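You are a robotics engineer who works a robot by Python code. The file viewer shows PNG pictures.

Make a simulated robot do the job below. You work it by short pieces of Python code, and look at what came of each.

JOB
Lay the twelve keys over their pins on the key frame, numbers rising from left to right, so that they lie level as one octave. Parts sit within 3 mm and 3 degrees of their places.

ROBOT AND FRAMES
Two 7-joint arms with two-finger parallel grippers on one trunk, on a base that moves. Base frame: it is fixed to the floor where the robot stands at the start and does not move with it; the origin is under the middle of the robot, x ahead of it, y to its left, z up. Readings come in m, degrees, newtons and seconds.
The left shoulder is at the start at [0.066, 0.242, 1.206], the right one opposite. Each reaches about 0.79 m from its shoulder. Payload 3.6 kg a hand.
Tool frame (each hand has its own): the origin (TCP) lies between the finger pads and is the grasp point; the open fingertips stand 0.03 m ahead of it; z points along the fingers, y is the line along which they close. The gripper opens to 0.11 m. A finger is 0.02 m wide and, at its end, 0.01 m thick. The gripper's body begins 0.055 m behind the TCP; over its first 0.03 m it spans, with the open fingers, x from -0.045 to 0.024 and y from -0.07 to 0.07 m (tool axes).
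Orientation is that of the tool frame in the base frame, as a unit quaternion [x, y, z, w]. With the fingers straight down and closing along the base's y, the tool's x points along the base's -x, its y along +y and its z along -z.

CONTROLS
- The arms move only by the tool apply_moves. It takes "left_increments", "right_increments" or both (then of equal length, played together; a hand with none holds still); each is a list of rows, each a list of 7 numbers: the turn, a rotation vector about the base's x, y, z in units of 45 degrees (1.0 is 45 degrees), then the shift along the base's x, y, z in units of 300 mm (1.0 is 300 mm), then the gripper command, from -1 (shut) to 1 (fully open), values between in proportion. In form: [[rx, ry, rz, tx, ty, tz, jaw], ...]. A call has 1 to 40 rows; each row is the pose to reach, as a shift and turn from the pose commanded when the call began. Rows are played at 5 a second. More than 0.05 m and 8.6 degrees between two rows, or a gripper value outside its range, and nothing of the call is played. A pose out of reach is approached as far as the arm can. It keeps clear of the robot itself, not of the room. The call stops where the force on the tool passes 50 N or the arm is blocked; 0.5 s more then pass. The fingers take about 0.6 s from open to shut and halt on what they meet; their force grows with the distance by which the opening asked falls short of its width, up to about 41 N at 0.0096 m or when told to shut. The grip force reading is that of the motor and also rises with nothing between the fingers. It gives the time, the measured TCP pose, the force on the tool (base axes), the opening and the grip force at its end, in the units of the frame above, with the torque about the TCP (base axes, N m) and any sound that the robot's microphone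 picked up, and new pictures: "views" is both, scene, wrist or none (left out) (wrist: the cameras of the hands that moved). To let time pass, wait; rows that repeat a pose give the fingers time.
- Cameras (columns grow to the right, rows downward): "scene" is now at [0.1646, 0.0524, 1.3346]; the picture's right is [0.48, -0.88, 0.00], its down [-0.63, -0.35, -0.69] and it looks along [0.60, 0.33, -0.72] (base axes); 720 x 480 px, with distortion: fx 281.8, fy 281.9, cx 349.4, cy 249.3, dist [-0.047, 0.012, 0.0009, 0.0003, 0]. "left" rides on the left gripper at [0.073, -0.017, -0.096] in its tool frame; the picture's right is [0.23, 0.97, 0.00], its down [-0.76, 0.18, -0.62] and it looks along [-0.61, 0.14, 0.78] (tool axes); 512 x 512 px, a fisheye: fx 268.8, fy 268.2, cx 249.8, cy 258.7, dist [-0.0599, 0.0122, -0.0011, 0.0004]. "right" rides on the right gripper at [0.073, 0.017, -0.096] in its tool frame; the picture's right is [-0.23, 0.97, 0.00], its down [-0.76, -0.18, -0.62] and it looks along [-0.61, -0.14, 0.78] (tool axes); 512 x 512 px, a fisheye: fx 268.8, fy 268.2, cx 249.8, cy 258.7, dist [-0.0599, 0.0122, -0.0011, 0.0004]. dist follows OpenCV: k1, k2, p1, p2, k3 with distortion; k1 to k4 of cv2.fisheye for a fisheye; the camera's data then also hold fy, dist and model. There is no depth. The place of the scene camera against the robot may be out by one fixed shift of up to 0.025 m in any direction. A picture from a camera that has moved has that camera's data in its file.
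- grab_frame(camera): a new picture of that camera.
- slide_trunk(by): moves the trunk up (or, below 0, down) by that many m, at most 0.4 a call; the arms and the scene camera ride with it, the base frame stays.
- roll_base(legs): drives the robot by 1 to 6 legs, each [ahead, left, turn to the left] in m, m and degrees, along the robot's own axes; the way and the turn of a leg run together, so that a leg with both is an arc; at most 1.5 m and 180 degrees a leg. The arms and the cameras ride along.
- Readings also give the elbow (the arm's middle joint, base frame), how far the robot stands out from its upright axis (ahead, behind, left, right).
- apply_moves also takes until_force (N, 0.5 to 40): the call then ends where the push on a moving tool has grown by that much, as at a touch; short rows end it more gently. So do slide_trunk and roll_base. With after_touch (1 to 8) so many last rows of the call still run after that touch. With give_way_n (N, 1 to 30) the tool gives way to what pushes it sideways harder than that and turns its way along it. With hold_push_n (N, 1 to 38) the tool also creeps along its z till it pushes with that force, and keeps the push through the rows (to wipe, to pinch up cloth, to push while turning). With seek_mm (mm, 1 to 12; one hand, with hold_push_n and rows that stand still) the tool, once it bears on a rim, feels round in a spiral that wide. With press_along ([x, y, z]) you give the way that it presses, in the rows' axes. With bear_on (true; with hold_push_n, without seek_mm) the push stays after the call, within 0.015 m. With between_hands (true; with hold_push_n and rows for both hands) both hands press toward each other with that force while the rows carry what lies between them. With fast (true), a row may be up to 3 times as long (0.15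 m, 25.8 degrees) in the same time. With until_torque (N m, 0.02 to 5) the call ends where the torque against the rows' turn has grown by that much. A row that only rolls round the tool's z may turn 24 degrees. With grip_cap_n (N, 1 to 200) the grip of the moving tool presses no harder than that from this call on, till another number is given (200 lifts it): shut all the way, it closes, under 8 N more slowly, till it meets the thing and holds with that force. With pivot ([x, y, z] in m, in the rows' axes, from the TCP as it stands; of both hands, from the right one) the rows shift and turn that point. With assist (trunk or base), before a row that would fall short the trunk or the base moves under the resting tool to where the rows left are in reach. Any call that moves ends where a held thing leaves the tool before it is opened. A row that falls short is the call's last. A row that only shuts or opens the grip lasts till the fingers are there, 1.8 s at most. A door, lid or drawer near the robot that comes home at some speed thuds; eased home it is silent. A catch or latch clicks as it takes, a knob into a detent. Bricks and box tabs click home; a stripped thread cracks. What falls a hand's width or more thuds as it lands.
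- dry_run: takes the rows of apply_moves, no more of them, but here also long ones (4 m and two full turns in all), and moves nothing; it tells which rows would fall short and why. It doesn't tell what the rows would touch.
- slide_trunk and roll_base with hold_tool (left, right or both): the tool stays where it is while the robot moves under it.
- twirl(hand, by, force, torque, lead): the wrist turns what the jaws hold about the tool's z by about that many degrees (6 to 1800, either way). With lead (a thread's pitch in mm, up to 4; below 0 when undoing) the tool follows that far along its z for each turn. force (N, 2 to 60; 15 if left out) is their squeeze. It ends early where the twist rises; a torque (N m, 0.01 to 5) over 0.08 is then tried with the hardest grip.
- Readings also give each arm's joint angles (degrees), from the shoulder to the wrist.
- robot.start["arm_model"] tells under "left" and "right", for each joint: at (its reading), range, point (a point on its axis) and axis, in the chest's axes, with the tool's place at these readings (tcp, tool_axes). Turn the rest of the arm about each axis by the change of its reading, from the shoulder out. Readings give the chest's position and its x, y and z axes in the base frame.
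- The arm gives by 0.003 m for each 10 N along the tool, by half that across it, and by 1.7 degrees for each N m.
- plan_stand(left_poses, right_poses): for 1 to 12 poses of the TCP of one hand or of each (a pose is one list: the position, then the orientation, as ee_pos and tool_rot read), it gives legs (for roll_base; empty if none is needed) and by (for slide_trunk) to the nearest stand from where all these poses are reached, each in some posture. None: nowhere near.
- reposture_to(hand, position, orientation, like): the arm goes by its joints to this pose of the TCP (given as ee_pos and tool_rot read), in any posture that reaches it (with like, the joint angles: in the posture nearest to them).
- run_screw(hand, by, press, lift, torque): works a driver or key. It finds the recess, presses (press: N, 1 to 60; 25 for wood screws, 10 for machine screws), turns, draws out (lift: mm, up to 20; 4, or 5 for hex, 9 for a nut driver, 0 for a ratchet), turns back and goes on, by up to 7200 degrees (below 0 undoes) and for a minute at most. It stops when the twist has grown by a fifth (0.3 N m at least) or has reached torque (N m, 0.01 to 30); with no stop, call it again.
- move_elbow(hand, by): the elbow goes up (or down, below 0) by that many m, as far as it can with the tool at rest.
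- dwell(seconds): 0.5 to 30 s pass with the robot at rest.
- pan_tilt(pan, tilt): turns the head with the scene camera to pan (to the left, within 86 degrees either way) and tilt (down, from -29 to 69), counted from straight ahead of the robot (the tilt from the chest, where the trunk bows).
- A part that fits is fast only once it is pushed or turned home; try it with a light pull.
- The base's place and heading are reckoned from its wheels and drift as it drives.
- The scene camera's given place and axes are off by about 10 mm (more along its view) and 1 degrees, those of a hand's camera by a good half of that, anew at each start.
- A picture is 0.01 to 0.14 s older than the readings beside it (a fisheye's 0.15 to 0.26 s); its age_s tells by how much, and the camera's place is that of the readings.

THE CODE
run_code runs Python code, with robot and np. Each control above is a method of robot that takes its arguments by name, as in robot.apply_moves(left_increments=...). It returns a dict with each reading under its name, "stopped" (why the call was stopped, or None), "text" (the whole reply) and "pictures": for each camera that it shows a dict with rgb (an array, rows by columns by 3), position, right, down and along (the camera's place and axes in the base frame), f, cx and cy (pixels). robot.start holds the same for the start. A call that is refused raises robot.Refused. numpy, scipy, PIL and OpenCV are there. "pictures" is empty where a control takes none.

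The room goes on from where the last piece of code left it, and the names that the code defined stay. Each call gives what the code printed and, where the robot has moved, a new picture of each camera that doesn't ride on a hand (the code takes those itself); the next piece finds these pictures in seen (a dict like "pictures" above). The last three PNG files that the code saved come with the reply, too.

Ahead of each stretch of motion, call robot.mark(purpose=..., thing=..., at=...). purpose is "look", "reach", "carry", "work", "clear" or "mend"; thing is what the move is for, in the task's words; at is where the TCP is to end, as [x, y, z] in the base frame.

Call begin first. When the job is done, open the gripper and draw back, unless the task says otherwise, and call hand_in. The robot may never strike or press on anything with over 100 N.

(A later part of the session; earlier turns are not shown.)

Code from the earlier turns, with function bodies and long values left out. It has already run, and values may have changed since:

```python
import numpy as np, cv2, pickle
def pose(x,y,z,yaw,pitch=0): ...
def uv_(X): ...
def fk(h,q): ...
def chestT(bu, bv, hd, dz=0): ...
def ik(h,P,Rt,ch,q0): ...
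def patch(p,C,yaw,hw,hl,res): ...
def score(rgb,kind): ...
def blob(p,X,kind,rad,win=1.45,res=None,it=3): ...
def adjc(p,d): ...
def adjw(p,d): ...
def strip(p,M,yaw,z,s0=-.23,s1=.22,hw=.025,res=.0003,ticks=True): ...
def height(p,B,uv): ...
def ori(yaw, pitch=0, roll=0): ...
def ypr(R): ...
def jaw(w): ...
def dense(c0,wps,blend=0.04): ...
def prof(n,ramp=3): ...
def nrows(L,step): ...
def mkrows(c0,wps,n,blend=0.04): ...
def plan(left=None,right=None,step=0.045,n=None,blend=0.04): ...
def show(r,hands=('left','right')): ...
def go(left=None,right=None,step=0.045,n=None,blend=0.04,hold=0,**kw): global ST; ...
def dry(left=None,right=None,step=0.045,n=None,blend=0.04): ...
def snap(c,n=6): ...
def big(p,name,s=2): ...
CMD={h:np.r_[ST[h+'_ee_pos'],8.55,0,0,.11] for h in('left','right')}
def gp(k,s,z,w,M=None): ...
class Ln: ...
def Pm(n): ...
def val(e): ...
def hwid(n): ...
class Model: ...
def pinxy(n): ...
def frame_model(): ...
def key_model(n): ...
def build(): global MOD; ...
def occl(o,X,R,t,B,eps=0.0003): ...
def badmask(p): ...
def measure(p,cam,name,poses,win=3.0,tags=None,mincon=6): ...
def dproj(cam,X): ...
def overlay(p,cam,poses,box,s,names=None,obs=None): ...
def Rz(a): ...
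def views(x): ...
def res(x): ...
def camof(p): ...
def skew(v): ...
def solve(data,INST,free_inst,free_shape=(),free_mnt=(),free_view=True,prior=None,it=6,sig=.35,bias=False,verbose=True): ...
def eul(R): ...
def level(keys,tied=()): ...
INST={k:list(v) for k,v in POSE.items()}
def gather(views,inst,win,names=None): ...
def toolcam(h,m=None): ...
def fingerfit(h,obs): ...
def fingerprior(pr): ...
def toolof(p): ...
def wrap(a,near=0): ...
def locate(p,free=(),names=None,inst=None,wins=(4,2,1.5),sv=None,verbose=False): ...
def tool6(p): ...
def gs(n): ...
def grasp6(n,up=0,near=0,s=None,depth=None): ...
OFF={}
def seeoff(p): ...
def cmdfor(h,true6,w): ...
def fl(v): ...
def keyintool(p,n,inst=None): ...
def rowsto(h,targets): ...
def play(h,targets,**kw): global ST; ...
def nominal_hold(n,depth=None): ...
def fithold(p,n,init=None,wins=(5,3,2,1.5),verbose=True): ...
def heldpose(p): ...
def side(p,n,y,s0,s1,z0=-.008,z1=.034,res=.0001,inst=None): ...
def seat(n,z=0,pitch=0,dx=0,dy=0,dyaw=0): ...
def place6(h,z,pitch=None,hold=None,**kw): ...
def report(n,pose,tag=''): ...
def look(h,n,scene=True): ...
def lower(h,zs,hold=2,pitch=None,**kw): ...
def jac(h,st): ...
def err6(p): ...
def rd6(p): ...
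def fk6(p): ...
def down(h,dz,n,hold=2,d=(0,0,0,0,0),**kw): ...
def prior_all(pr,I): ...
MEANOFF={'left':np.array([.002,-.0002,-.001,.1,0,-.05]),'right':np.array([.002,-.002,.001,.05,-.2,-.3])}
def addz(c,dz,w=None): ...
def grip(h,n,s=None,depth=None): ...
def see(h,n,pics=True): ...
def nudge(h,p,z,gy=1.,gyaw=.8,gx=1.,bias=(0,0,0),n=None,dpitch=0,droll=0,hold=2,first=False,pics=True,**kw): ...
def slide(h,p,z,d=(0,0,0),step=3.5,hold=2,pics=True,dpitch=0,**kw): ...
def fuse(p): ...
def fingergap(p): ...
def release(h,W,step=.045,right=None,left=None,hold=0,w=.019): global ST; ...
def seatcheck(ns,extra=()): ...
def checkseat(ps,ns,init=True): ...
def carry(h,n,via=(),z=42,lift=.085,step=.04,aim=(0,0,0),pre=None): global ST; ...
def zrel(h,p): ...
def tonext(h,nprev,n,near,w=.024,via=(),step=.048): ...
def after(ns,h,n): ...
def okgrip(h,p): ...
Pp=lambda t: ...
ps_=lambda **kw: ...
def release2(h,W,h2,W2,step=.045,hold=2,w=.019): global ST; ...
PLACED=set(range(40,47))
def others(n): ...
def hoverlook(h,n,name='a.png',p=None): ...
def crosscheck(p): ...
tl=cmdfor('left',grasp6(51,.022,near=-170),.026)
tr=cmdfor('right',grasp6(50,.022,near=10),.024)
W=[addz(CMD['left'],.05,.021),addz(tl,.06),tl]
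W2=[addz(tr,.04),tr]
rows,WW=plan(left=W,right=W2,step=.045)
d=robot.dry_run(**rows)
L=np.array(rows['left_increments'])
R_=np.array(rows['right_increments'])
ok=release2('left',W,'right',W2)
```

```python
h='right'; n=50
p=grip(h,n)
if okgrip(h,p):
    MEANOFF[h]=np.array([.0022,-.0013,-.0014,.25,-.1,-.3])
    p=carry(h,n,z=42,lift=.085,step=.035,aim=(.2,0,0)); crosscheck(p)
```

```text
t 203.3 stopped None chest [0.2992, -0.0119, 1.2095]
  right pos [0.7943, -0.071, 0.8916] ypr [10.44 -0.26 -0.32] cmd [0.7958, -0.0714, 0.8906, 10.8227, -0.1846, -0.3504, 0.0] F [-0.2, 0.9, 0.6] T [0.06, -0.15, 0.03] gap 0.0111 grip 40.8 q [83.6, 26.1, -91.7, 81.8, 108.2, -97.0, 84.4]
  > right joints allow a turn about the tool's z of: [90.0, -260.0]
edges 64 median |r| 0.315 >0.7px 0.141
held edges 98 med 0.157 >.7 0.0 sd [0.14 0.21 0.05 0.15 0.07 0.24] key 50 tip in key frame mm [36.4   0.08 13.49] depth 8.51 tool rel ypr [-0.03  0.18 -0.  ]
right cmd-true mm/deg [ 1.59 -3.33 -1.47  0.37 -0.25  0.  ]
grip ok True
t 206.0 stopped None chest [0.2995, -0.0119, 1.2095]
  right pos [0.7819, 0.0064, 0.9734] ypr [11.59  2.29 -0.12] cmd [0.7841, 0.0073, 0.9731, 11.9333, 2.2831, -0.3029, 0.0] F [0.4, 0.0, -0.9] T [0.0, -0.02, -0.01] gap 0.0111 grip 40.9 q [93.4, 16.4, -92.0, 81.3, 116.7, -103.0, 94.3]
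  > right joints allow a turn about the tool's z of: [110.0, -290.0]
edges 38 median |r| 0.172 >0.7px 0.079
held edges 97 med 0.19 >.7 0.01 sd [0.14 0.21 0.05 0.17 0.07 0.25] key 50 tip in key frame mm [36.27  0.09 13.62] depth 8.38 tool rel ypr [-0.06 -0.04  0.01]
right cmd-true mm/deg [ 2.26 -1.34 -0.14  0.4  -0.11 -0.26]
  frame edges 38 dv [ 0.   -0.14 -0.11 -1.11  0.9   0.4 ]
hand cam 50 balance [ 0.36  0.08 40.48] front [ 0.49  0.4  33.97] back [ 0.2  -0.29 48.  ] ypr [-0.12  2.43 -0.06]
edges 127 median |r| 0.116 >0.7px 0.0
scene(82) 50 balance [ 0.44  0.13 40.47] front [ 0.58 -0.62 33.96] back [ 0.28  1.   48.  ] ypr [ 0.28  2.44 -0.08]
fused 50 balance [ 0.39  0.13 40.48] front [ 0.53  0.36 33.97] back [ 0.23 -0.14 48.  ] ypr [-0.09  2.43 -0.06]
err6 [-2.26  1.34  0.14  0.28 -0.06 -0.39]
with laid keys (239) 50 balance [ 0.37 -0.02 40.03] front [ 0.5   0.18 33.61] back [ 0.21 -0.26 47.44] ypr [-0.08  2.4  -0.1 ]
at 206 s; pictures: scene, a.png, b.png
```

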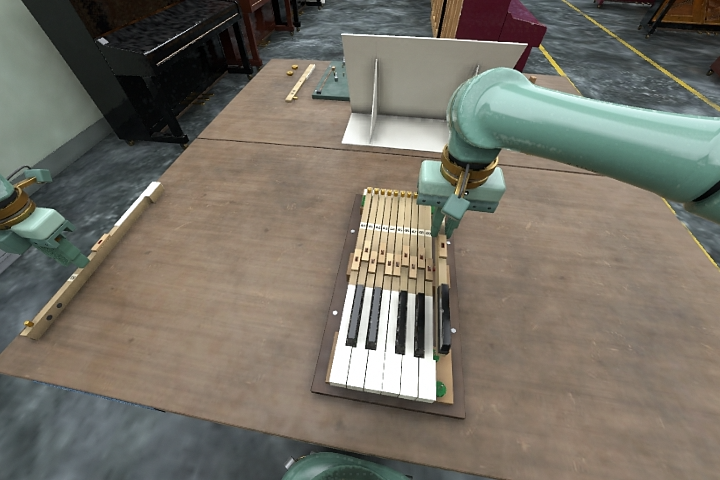

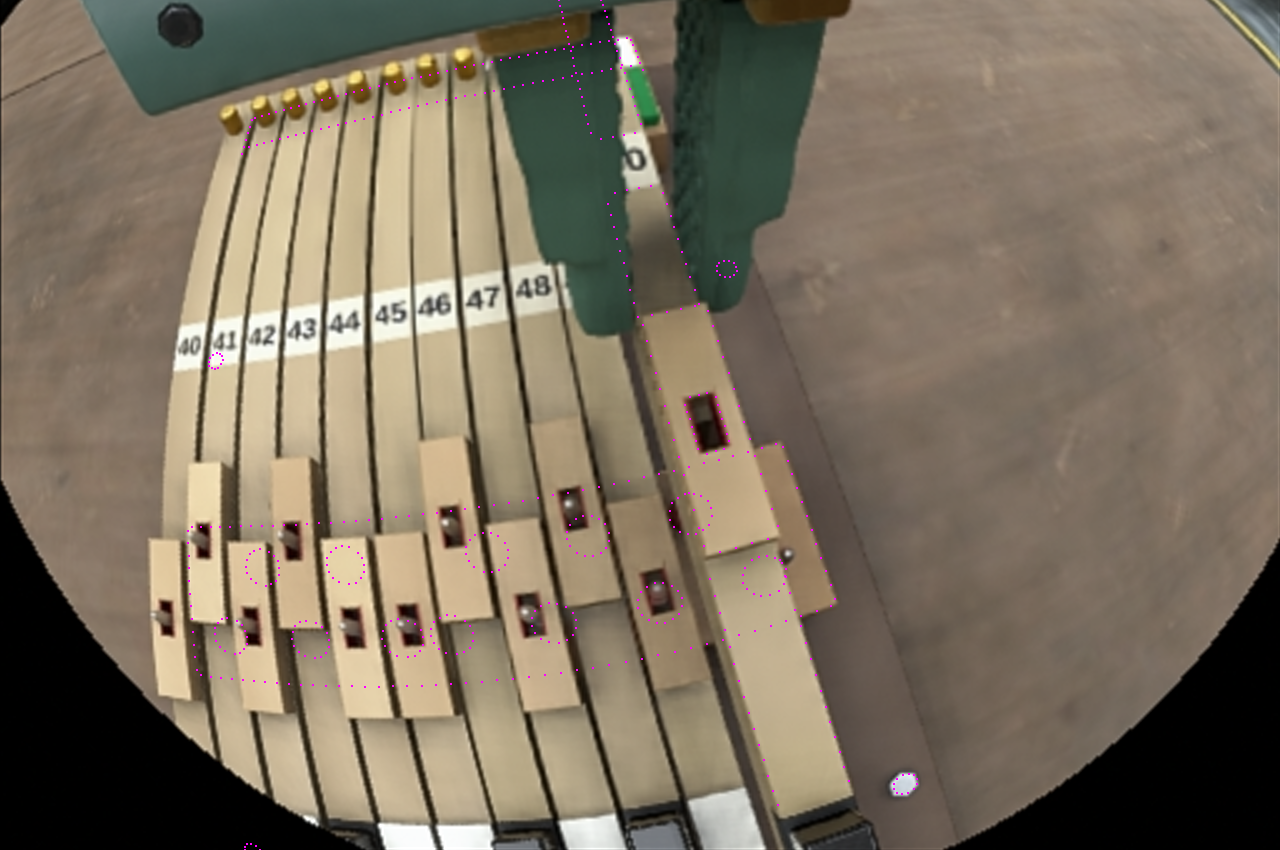

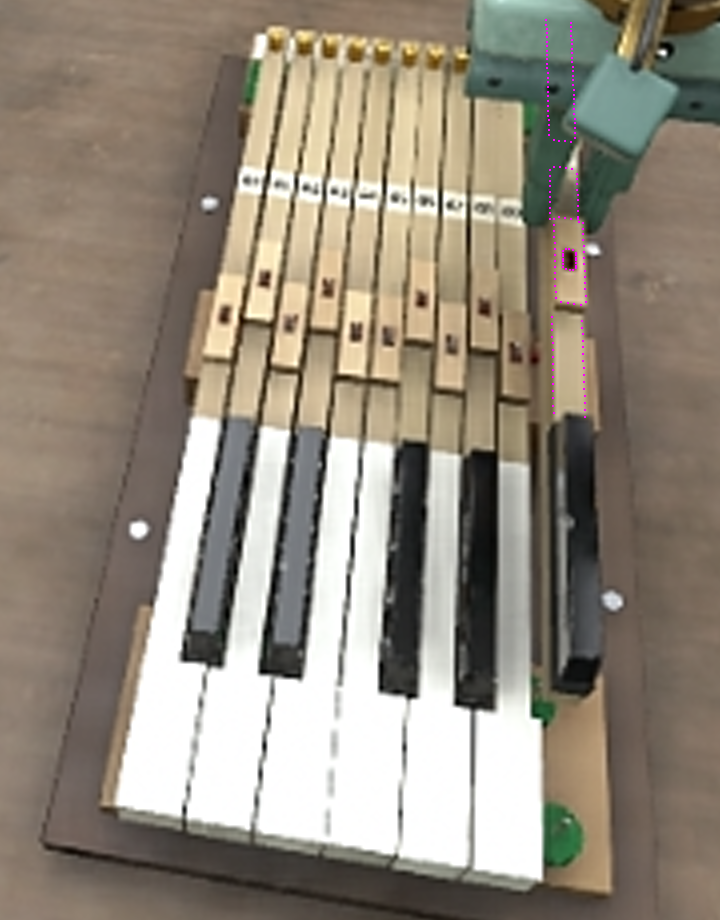

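```python
p=slide('right',p,31.5,d=(0,-.05,0),step=2.7,until_force=5,pics=False); crosscheck(p)
```

```text
t 207.6 stopped None chest [0.2991, -0.0119, 1.2095]
  right pos [0.7823, 0.0068, 0.9641] ypr [11.59  2.19  0.01] cmd [0.7841, 0.0073, 0.9641, 11.9333, 2.2831, -0.3029, 0.0] F [-1.2, 0.3, -0.2] T [0.01, 0.1, 0.0] gap 0.0111 grip 40.9 q [92.3, 16.2, -92.1, 80.7, 115.7, -102.2, 93.6]
  > right joints allow a turn about the tool's z of: [110.0, -280.0]
force in frame [-1.1  0.5 -0.2] torque [0.03 0.1  0.  ]
edges 35 median |r| 0.143 >0.7px 0.086
held edges 98 med 0.176 >.7 0.0 sd [0.14 0.21 0.05 0.17 0.07 0.24] key 50 tip in key frame mm [36.29  0.12 13.63] depth 8.37 tool rel ypr [-0.03 -0.01  0.  ]
right cmd-true mm/deg [ 2.19 -1.42 -0.39  0.39  0.12 -0.27]
  frame edges 35 dv [ 0.03 -0.12 -0.11 -1.37  2.38  0.58]
hand cam 50 balance [ 0.23  0.09 31.9 ] front [ 0.34  0.46 26.07] back [ 0.1  -0.33 38.62] ypr [-0.14  2.18 -0.03]
edges 135 median |r| 0.105 >0.7px 0.0
scene(80) 50 balance [ 0.04  0.06 31.9 ] front [ 0.15 -0.36 26.06] back [-0.09  0.54 38.65] ypr [ 0.15  2.18 -0.04]
fused 50 balance [ 0.24  0.13 31.9 ] front [ 0.35  0.44 26.07] back [ 0.11 -0.22 38.62] ypr [-0.12  2.18 -0.03]
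err6 [-2.19  1.42  0.39  0.24  0.17 -0.38]
with laid keys (236) 50 balance [ 0.17 -0.1  31.21] front [ 0.27  0.14 25.62] back [ 0.05 -0.38 37.67] ypr [-0.09  2.09 -0.  ]
at 208 s; pictures: scene
```

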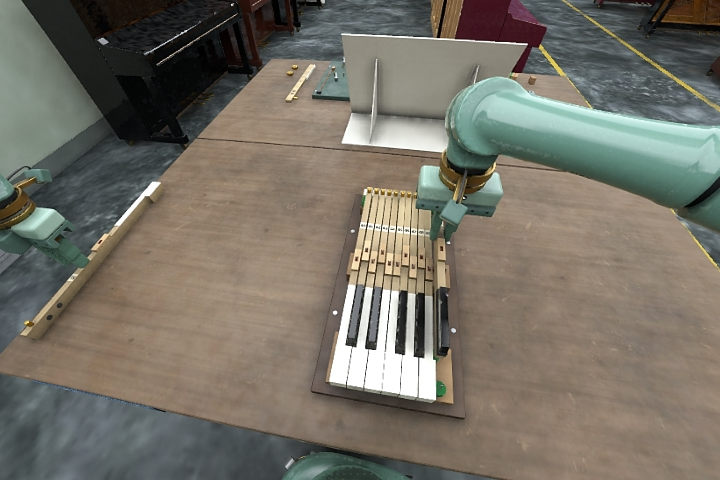

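```python
p=slide('right',p,17.3,d=(-.1,-.05,.03),step=2.7,until_force=6,pics=False); crosscheck(p); print(zrel('right',p))
```

```text
t 209.6 stopped None chest [0.2995, -0.0119, 1.2095]
  right pos [0.7811, 0.0076, 0.9505] ypr [11.59  2.41 -0.13] cmd [0.784, 0.0072, 0.9495, 11.9633, 2.2831, -0.3029, 0.0] F [-0.2, 0.2, -0.6] T [-0.01, 0.01, 0.01] gap 0.0111 grip 40.8 q [90.8, 16.2, -92.4, 80.7, 113.5, -100.8, 93.2]
  > right joints allow a turn about the tool's z of: [110.0, -280.0]
force in frame [-0.2  0.2 -0.6] torque [-0.01  0.01  0.01]
edges 32 median |r| 0.234 >0.7px 0.062
held edges 97 med 0.16 >.7 0.0 sd [0.14 0.21 0.05 0.16 0.07 0.24] key 50 tip in key frame mm [36.37  0.09 13.49] depth 8.51 tool rel ypr [0.01 0.16 0.01]
right cmd-true mm/deg [ 2.64 -1.2  -0.33  0.32  0.03 -0.24]
  frame edges 32 dv [ 0.01 -0.03  0.06 -1.47  0.99 -0.11]
hand cam 50 balance [-0.42 -0.1  17.42] front [-0.32  0.13 11.82] back [-0.54 -0.37 23.89] ypr [-0.09  2.09 -0.07]
edges 129 median |r| 0.11 >0.7px 0.0
scene(83) 50 balance [-0.24 -0.06 17.41] front [-0.14  0.41 11.81] back [-0.36 -0.59 23.88] ypr [-0.17  2.09 -0.07]
fused 50 balance [-0.37 -0.06 17.42] front [-0.27  0.21 11.82] back [-0.49 -0.37 23.89] ypr [-0.1   2.09 -0.07]
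err6 [-2.64  1.2   0.33  0.23  0.08 -0.31]
with laid keys (250) 50 balance [-0.36 -0.13 17.43] front [-0.26  0.03 11.92] back [-0.47 -0.31 23.78] ypr [-0.06  2.06 -0.01]
fingertip above seated tops 9.74
9.980190117051901
at 210 s; pictures: scene
```

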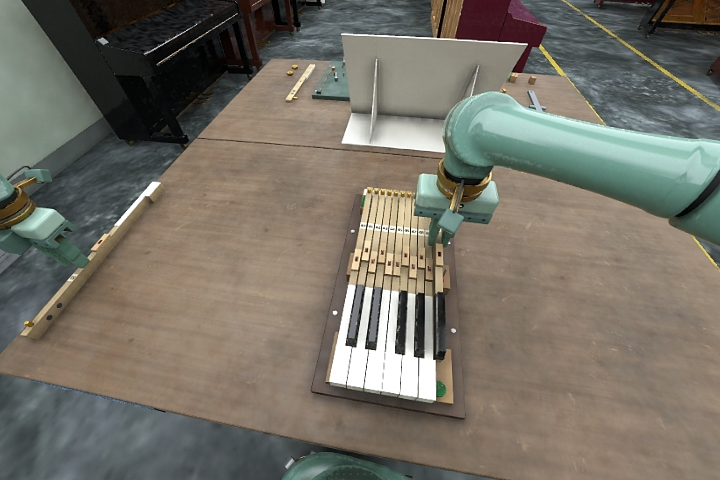

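```python
p=slide('right',p,zrel('right',p),d=(.25,0,0),step=2.8,until_force=6,pics=False); fingergap(p); crosscheck(p)
pl=hoverlook('left',51,'a.png')
```

```text
fingertip above seated tops 9.74
t 211.0 stopped None chest [0.2993, -0.012, 1.2095]
  right pos [0.7831, 0.0062, 0.942] ypr [11.59  2.29 -0.12] cmd [0.7843, 0.0072, 0.9421, 11.9633, 2.2831, -0.3029, 0.0] F [-0.6, -1.1, 1.0] T [-0.04, 0.05, -0.03] gap 0.0111 grip 40.6 q [89.9, 15.9, -92.5, 79.9, 112.6, -100.1, 92.5]
  > right joints allow a turn about the tool's z of: [110.0, -270.0]
force in frame [-0.8 -1.   1. ] torque [-0.03  0.06 -0.03]
edges 34 median |r| 0.161 >0.7px 0.059
held edges 97 med 0.152 >.7 0.0 sd [0.14 0.21 0.05 0.16 0.07 0.24] key 50 tip in key frame mm [36.38  0.09 13.54] depth 8.46 tool rel ypr [0.01 0.14 0.02]
right cmd-true mm/deg [ 2.59 -1.54 -0.36  0.28  0.01 -0.24]
  frame edges 34 dv [ 0.04 -0.05  0.04  0.49  1.41 -0.75]
hand cam 50 balance [-0.04  0.19  9.94] front [0.07 0.28 4.23] back [-0.16  0.08 16.54] ypr [-0.04  2.13 -0.08]
edges 132 median |r| 0.094 >0.7px 0.0
scene(86) 50 balance [0.03 0.06 9.93] front [ 0.14 -0.31  4.21] back [-0.09  0.5  16.54] ypr [ 0.14  2.14 -0.08]
fused 50 balance [-0.    0.22  9.94] front [0.1  0.28 4.23] back [-0.12  0.14 16.54] ypr [-0.02  2.13 -0.08]
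err6 [-2.59  1.54  0.36  0.23  0.06 -0.27]
fingertip above seated tops 2.33
with laid keys (256) 50 balance [ 0.05 -0.01  9.52] front [0.15 0.14 4.15] back [-0.06 -0.18 15.72] ypr [-0.06  2.01  0.02]
edges 185 median |r| 0.134 >0.7px 0.043
left cmd-true mm/deg [ 3.84  1.28 -2.58 -0.21  0.56 -0.26]
key 51 [0.5757 0.6562 0.8487] [-167.01    0.     -0.  ] edges 160 med 0.13 >.7 0.0
key 51 tip in key frame mm [58.76  0.15 36.08] depth -14.08 tool rel ypr [-0.17 -0.06  0.06]
at 211 s; pictures: scene, a.png
```

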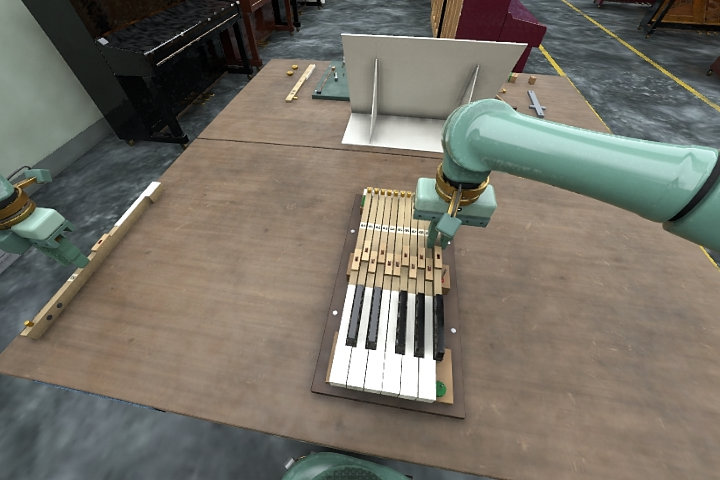

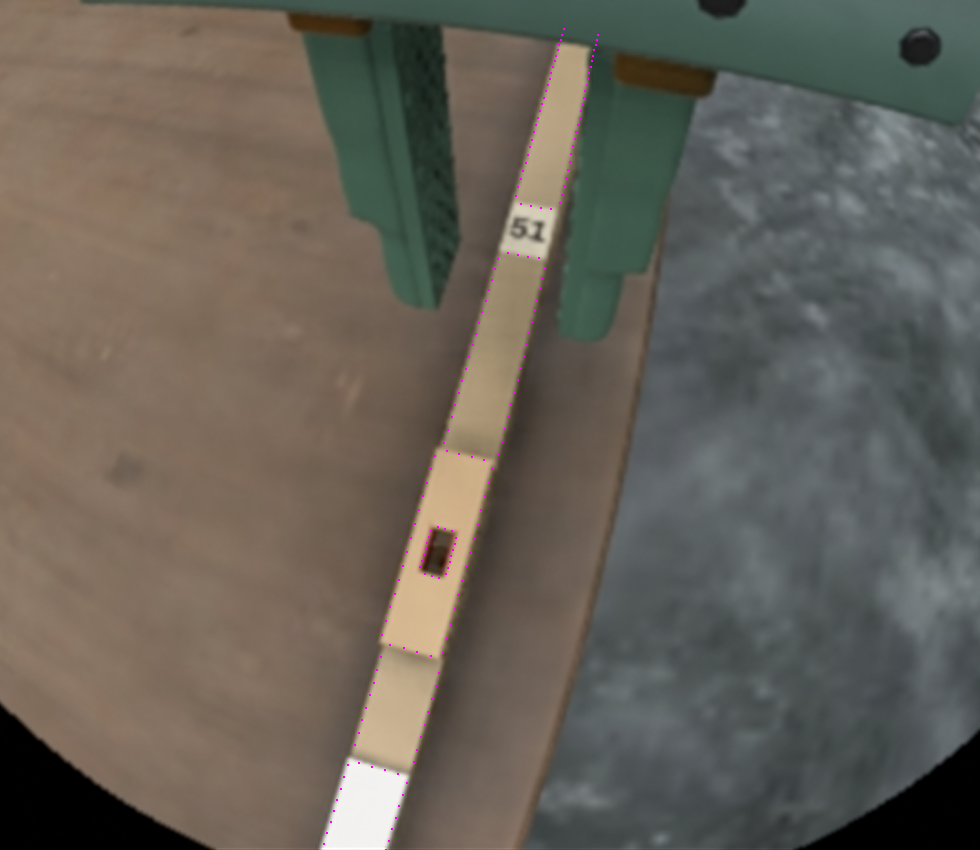

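```python
end=[.74,-.28,1.04,10,0,0,.09]
robot.mark(purpose='clear',thing='key 50',at=end[:3])
ok=release('right',[addz(CMD['right'],.05,.021),end])
if ok:
    PLACED.add(50); s=seatcheck([48,49,50])
    for k in (48,49,50): INST[k]=seat(k)
```

```text
t 214.7 stopped None chest [0.2993, -0.0121, 1.2095]
  right pos [0.7375, -0.2819, 1.0416] ypr [ 9.64 -0.08  0.47] cmd [0.74, -0.28, 1.04, 10.0, 0.0, 0.0, 0.09] F [0.3, -0.3, 0.9] T [0.01, 0.01, -0.03] gap 0.09 grip 0.0 q [101.8, 66.4, -90.5, 111.3, 130.3, -112.9, 80.8]
  > right joints allow a turn about the tool's z of: [100.0, -280.0]
edges 158 median |r| 0.107 >0.7px 0.0
seated 48 balance [ 0.11 -0.22  1.26] front [0.11 1.07 0.65] back [ 0.1  -1.71  1.96] ypr [-0.48  0.23  0.02]
seated 49 balance [0.03 0.49 0.99] front [ 0.03  0.18 -0.05] back [0.02 0.83 2.16] ypr [0.1  0.34 0.15]
seated 50 balance [ 0.12 -0.16  1.19] front [ 0.12 -0.43  1.07] back [0.11 0.15 1.33] ypr [0.1  0.05 0.09]
at 215 s; pictures: scene, b.png
```

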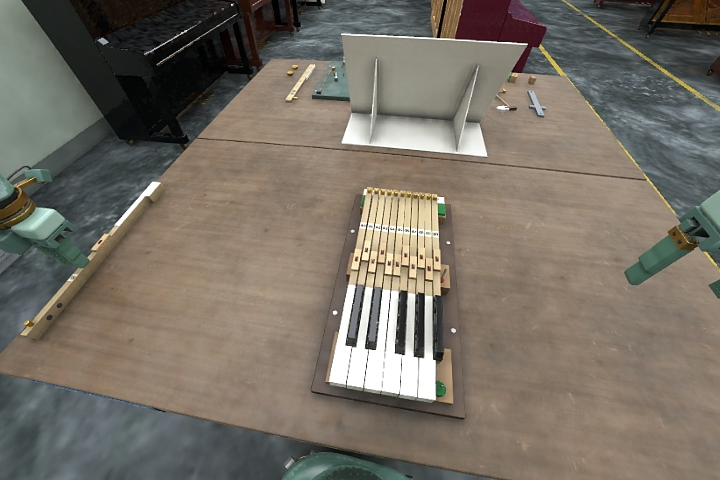

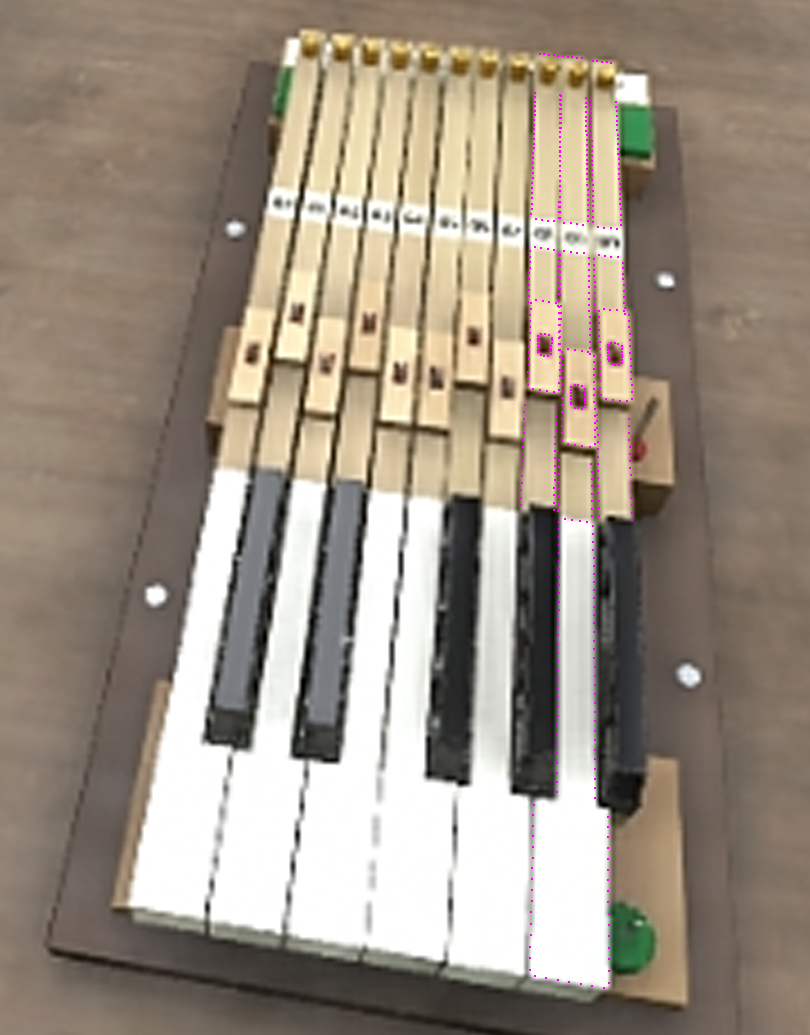

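```python
h='left'; n=51
p=grip(h,n)
if okgrip(h,p):
    MEANOFF[h]=np.array([.0026,.0010,-.0020,-.3,.5,-.25]); OFF_keep=OFF[h].copy(); OFF[h]=MEANOFF[h].copy()
    th=np.array(cmdfor(h,place6(h,42.5,dx=.2,dy=0,dyaw=0),0)); print(th)
    W=[addz(CMD[h],.085),addz(th,.03),addz(th,.009),list(th),addz(th,-.034)]
    rows=plan(left=W,step=.042)[0]; print(len(rows['left_increments'])); print(robot.dry_run(**rows)['text'])
```

```text
t 216.4 stopped None chest [0.2993, -0.0121, 1.2095]
  left pos [0.5197, 0.643, 0.8909] ypr [-166.67   -0.      0.  ] cmd [0.523, 0.6444, 0.8896, -167.2223, 0.5562, -0.2556, 0.0] F [0.4, 0.4, 0.6] T [0.03, 0.01, -0.02] gap 0.0114 grip 40.7 q [44.1, 88.0, -58.2, 81.8, 114.7, -81.1, -159.2]
  > left joints allow a turn about the tool's z of: [10.0, -330.0]
edges 22 median |r| 0.311 >0.7px 0.318
held edges 109 med 0.214 >.7 0.05 sd [0.14 0.16 0.04 0.07 0.07 0.15] key 51 tip in key frame mm [57.63  0.14 13.69] depth 8.31 tool rel ypr [ 0.35 -0.13 -0.  ]
left cmd-true mm/deg [ 3.77 -0.09 -3.55 -0.58  0.5  -0.32]
grip ok True
[ 0.78672213 -0.00358689  0.97399212 11.76617673  2.57305922 -0.26432518  0.        ]
30
every row is in reach
at 216 s; pictures: scene, a.png
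```

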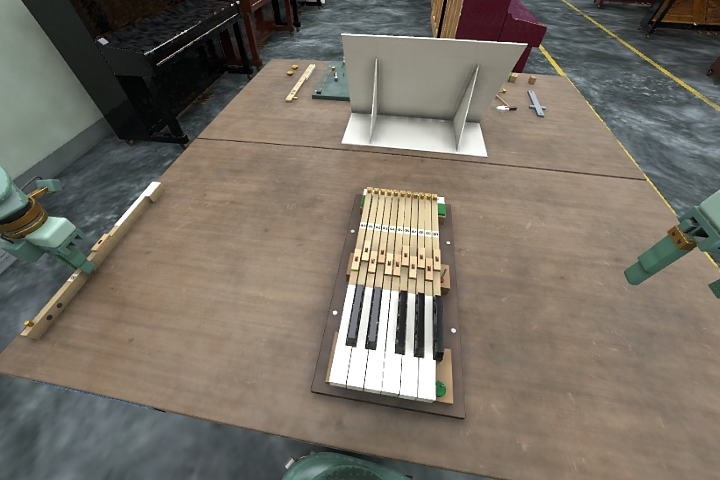

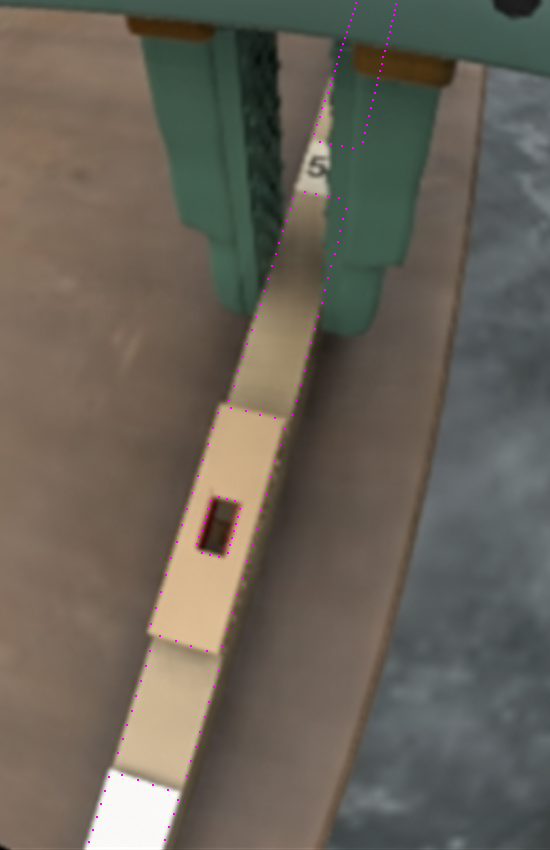

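```python
p=carry('left',51,z=42.7,step=.042,aim=(.2,-.2,0)); crosscheck(p)
```

```text
t 223.3 stopped None chest [0.2973, -0.0118, 1.2098]
  left pos [0.7836, -0.0045, 0.977] ypr [12.06  1.82 -0.19] cmd [0.7868, -0.0038, 0.9742, 11.7662, 2.5731, -0.2643, 0.0] F [0.3, 0.1, 0.4] T [0.0, 0.03, -0.01] gap 0.0113 grip 41.5 q [91.3, -5.4, -88.3, 59.5, 115.9, -106.7, 102.4]
  > left joints allow a turn about the tool's z of: [280.0, -100.0]
edges 45 median |r| 0.201 >0.7px 0.044
held edges 102 med 0.248 >.7 0.1 sd [0.14 0.15 0.05 0.07 0.07 0.16] key 51 tip in key frame mm [57.55 -0.21 13.74] depth 8.26 tool rel ypr [-0.01 -0.33 -0.03]
left cmd-true mm/deg [ 3.92 -0.62 -3.26 -0.42  0.65  0.06]
  frame edges 45 dv [-0.09  0.02  0.11 -0.56  0.56 -0.64]
hand cam 51 balance [-0.74  1.29 43.86] front [-0.64 -0.21 36.86] back [-0.9   2.98 51.69] ypr [ 0.49  2.25 -0.29]
edges 69 median |r| 0.096 >0.7px 0.0
scene(191) 51 balance [-0.67  0.72 43.9 ] front [-0.57 -1.01 37.01] back [-0.83  2.66 51.59] ypr [ 0.56  2.22 -0.3 ]
fused 51 balance [-0.67  1.26 43.86] front [-0.57 -0.29 36.86] back [-0.83  3.01 51.69] ypr [ 0.5   2.25 -0.29]
err6 [-3.92  0.62  3.26 -0.19  0.62  0.42]
with laid keys (243) 51 balance [-0.61  1.14 43.28] front [-0.5  -0.38 36.27] back [-0.77  2.85 51.11] ypr [ 0.49  2.26 -0.2 ]
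at 223 s; pictures: scene, a.png, b.png
```

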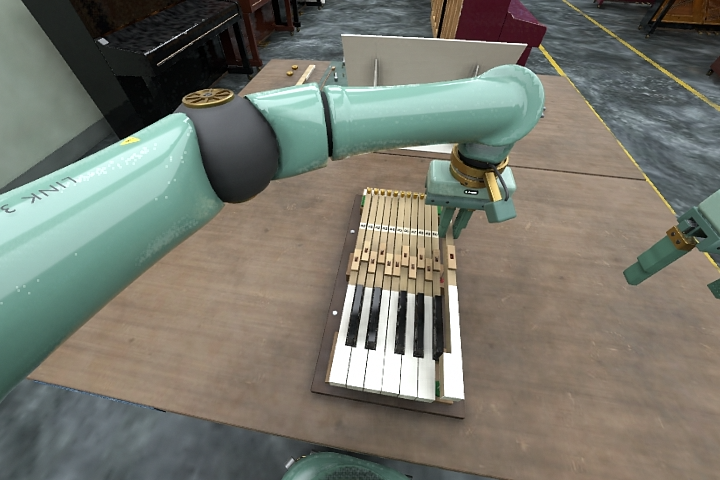

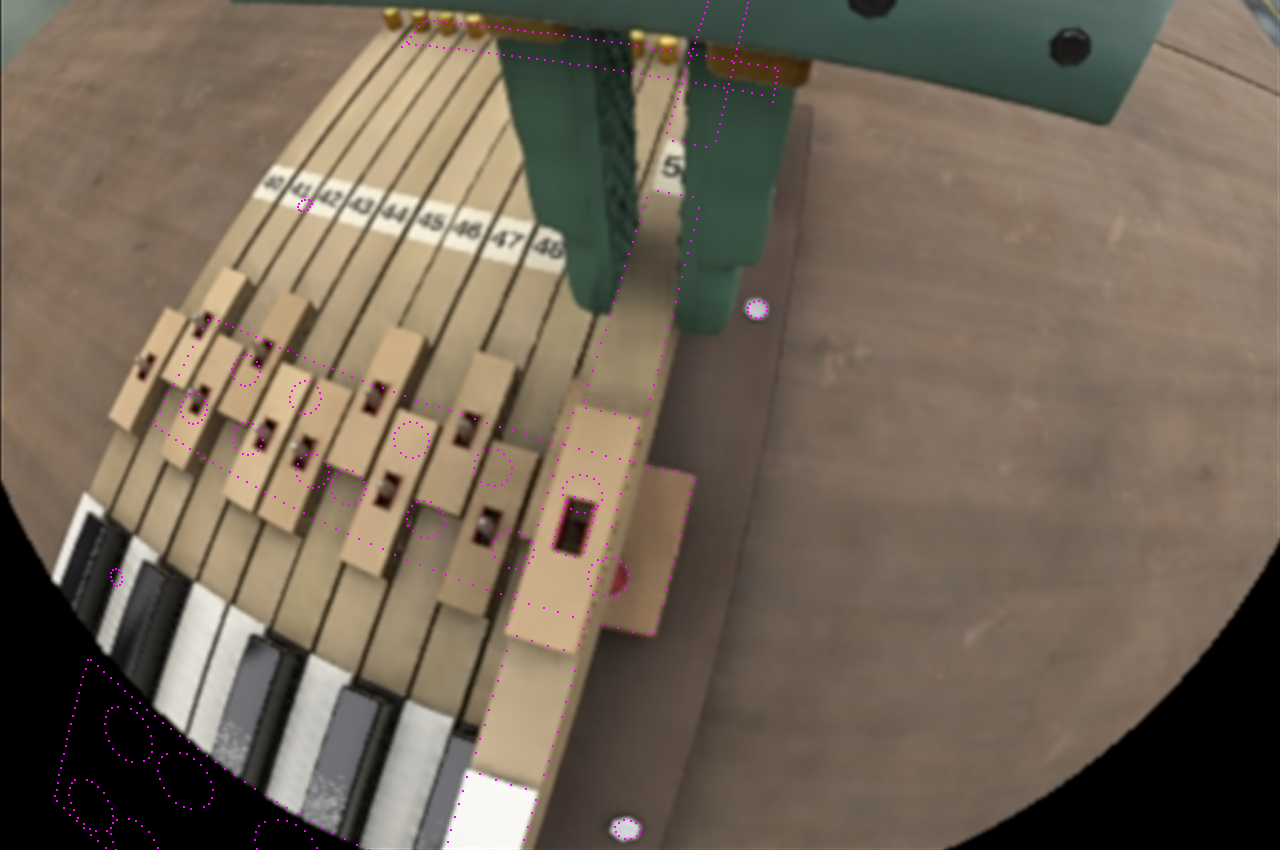

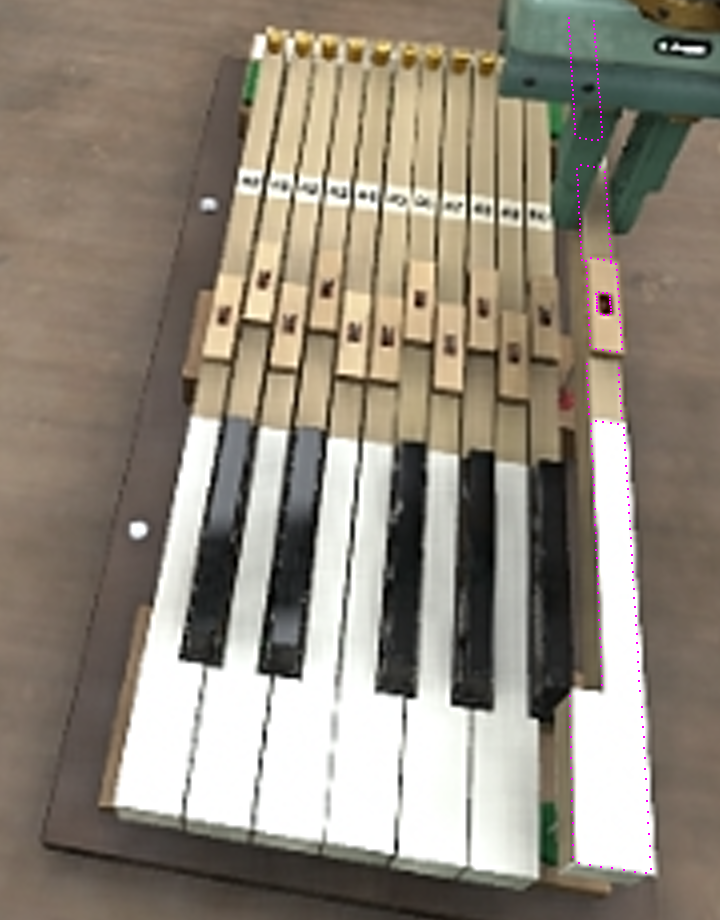

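```python
p=slide('left',p,32.3,d=(.6,-1.35,-.38),step=2.5,until_force=5,pics=False); crosscheck(p)
```

```text
t 225.1 stopped stopped in row 7 (left hand): the force on the tool changed by as much as was asked; the commanded pose now lies on the row's line, as far along as the tool got chest [0.2972, -0.0117, 1.2097]
  left pos [0.7868, -0.0072, 0.9679] ypr [11.6   1.7  -0.29] cmd [0.7876, -0.005, 0.9626, 11.3862, 2.5731, -0.2643, 0.0] F [0.2, -0.5, -0.6] T [-0.01, -0.02, 0.0] gap 0.0113 grip 41.3 q [90.2, -6.4, -88.2, 57.3, 114.7, -105.9, 100.3]
  > left joints allow a turn about the tool's z of: [270.0, -100.0]
  > stopped in row 7 (left hand): the force on the tool changed by as much as was asked; the commanded pose now lies on the row's line, as far along as the tool got
force in frame [ 0.1 -0.5 -0.6] torque [-0.01 -0.02 -0.  ]
edges 31 median |r| 0.167 >0.7px 0.032
held edges 105 med 0.261 >.7 0.06 sd [0.14 0.16 0.05 0.07 0.07 0.16] key 51 tip in key frame mm [57.55  0.14 13.91] depth 8.09 tool rel ypr [ 0.2  -0.22  0.02]
left cmd-true mm/deg [ 2.25  0.7  -3.27 -0.22  0.95  0.06]
  frame edges 31 dv [-0.06  0.08 -0.06 -1.26  0.86  0.87]
hand cam 51 balance [ 0.95 -1.26 35.01] front [ 1.07 -0.31 29.28] back [ 0.84 -2.33 41.4 ] ypr [-0.31  1.84 -0.34]
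edges 69 median |r| 0.07 >0.7px 0.0
scene(191) 51 balance [ 0.86 -1.41 35.01] front [ 0.95 -1.48 29.4 ] back [ 0.77 -1.33 41.28] ypr [ 0.02  1.8  -0.35]
fused 51 balance [ 0.99 -1.21 35.01] front [ 1.11 -0.54 29.28] back [ 0.89 -1.96 41.4 ] ypr [-0.22  1.84 -0.34]
err6 [-2.25 -0.7   3.27 -0.25  0.92  0.22]
with laid keys (234) 51 balance [ 1.13 -1.4  33.83] front [ 1.26 -0.45 27.84] back [ 1.01 -2.48 40.53] ypr [-0.31  1.93 -0.2 ]
at 225 s; pictures: scene
```

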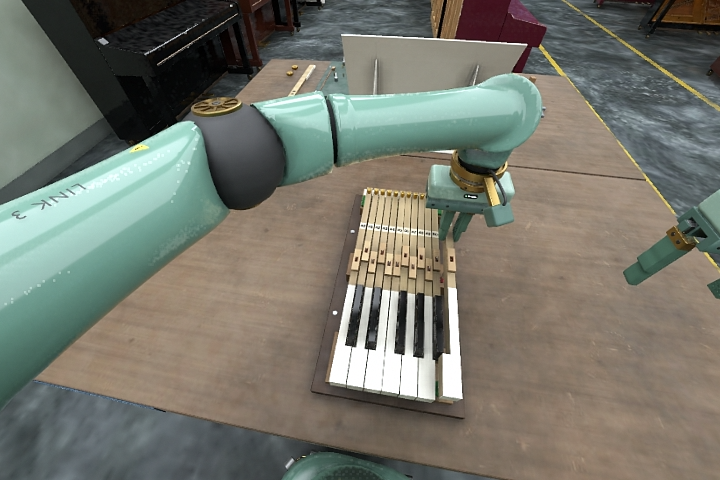

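```python
p=slide('left',p,34.9,d=(-.45,.85,.12),step=2.5,until_force=5,pics=False); crosscheck(p)
```

```text
t 226.1 stopped None chest [0.2972, -0.0118, 1.2098]
  left pos [0.7853, -0.0059, 0.9683] ypr [11.6   1.7  -0.29] cmd [0.787, -0.0042, 0.965, 11.5062, 2.5731, -0.2643, 0.0] F [-0.8, -0.2, -1.5] T [0.02, -0.03, 0.01] gap 0.0113 grip 40.6 q [90.2, -6.1, -88.3, 57.8, 114.7, -105.9, 100.5]
  > left joints allow a turn about the tool's z of: [280.0, -100.0]
force in frame [-0.8 -0.  -1.5] torque [ 0.01 -0.03  0.01]
edges 34 median |r| 0.122 >0.7px 0.0
held edges 106 med 0.256 >.7 0.08 sd [0.14 0.16 0.05 0.07 0.07 0.16] key 51 tip in key frame mm [57.57  0.11 13.92] depth 8.08 tool rel ypr [ 0.17 -0.19  0.01]
left cmd-true mm/deg [ 2.16  0.34 -2.98 -0.02  0.94 -0.  ]
  frame edges 34 dv [-0.05 -0.01 -0.01 -0.12  1.36  0.13]
hand cam 51 balance [ 0.65  0.04 34.61] front [ 0.78  1.16 28.94] back [ 0.54 -1.21 40.96] ypr [-0.36  1.83 -0.26]
edges 66 median |r| 0.088 >0.7px 0.0
scene(191) 51 balance [ 0.87 -0.07 34.65] front [ 0.95 -0.37 29.03] back [ 0.77  0.27 40.93] ypr [ 0.1   1.81 -0.28]
fused 51 balance [ 0.75  0.1  34.61] front [ 0.87  0.79 28.94] back [ 0.65 -0.66 40.96] ypr [-0.22  1.83 -0.26]
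err6 [-2.16 -0.34  2.98 -0.18  0.92  0.02]
with laid keys (236) 51 balance [ 0.67 -0.07 33.74] front [ 0.79  0.69 27.77] back [ 0.56 -0.92 40.4 ] ypr [-0.25  1.92 -0.25]
at 226 s; pictures: scene
```

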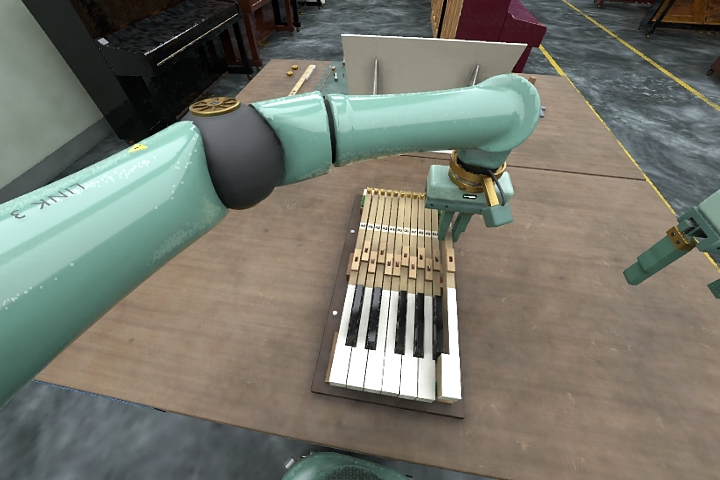

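```python
p=slide('left',p,17.8,d=(-.35,.05,.13),step=2.6,until_force=5.5,pics=False); crosscheck(p); print(zrel('left',p))
```

```text
t 228.4 stopped None chest [0.2973, -0.0116, 1.2098]
  left pos [0.7847, -0.0059, 0.9497] ypr [12.06  1.61 -0.05] cmd [0.7867, -0.0043, 0.9482, 11.6362, 2.5731, -0.2643, 0.0] F [0.6, 2.6, -1.5] T [0.08, 0.0, -0.13] gap 0.0113 grip 40.6 q [88.4, -6.4, -88.9, 57.0, 112.5, -104.1, 99.7]
  > left joints allow a turn about the tool's z of: [270.0, -100.0]
force in frame [ 1.1  2.4 -1.5] torque [ 0.08 -0.02 -0.13]
edges 23 median |r| 0.22 >0.7px 0.0
held edges 107 med 0.245 >.7 0.06 sd [0.14 0.16 0.05 0.07 0.07 0.16] key 51 tip in key frame mm [57.55  0.13 13.91] depth 8.09 tool rel ypr [ 0.17 -0.21  0.  ]
left cmd-true mm/deg [ 2.53  0.19 -2.13  0.01  0.87 -0.17]
  frame edges 23 dv [-0.01  0.04 -0.31 -1.55  2.07  0.43]
hand cam 51 balance [ 0.04  0.33 16.88] front [ 0.17  1.15 10.97] back [-0.07 -0.59 23.51] ypr [-0.26  1.91 -0.09]
edges 71 median |r| 0.091 >0.7px 0.0
scene(193) 51 balance [ 0.32 -0.3  17.01] front [ 0.39 -1.5  11.08] back [ 0.2   1.06 23.65] ypr [ 0.39  1.91 -0.11]
fused 51 balance [ 0.16  0.29 16.88] front [ 0.26  0.33 10.97] back [ 0.05  0.24 23.51] ypr [-0.01  1.91 -0.09]
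err6 [-2.53 -0.19  2.13 -0.01  0.89 -0.  ]
with laid keys (230) 51 balance [ 0.43  0.22 15.57] front [0.56 1.03 9.47] back [ 0.31 -0.69 22.41] ypr [-0.26  1.97 -0.01]
fingertip above seated tops 10.29
9.38739171092569
at 228 s; pictures: scene
```

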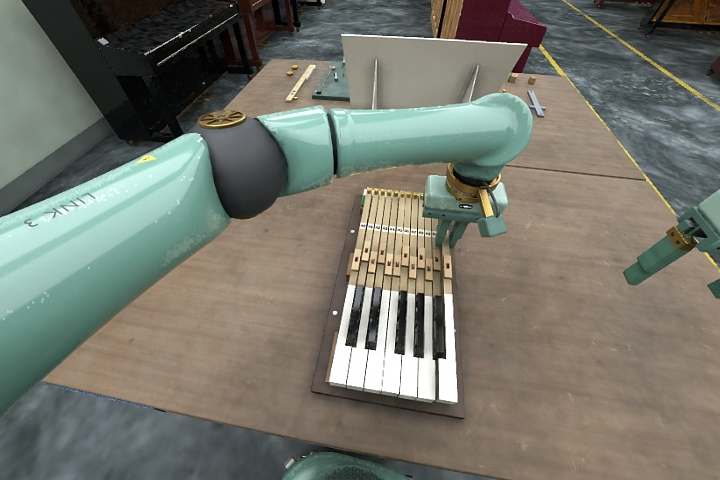

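```python
p=see('left',51,True); crosscheck(p)
from PIL import Image
ims=[robot.grab_frame(camera='scene')['pictures']['scene']['rgb'].astype(float) for _ in range(4)]
im=np.mean(ims,0).astype(np.uint8)
Image.fromarray(im).crop((390,280,480,420)).resize((810,1260),Image.BICUBIC).save('c.png')
```

```text
edges 23 median |r| 0.211 >0.7px 0.0
held edges 107 med 0.249 >.7 0.06 sd [0.14 0.16 0.05 0.07 0.07 0.16] key 51 tip in key frame mm [57.54  0.14 13.92] depth 8.08 tool rel ypr [ 0.18 -0.2   0.  ]
left cmd-true mm/deg [ 2.53  0.19 -2.1   0.01  0.87 -0.17]
  frame edges 23 dv [-0.01  0.03 -0.31 -1.55  2.07  0.4 ]
hand cam 51 balance [ 0.05  0.33 16.85] front [ 0.18  1.15 10.94] back [-0.06 -0.6  23.46] ypr [-0.27  1.9  -0.09]
edges 71 median |r| 0.09 >0.7px 0.0
scene(193) 51 balance [ 0.33 -0.3  16.97] front [ 0.4  -1.51 11.06] back [ 0.21  1.05 23.6 ] ypr [ 0.39  1.91 -0.12]
fused 51 balance [ 0.17  0.28 16.85] front [ 0.27  0.33 10.94] back [ 0.06  0.24 23.46] ypr [-0.01  1.9  -0.09]
err6 [-2.53 -0.19  2.1  -0.01  0.89 -0.  ]
with laid keys (230) 51 balance [ 0.43  0.21 15.58] front [0.56 1.03 9.51] back [ 0.31 -0.71 22.39] ypr [-0.26  1.96 -0.02]
at 228 s; pictures: a.png, b.png, c.png
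```

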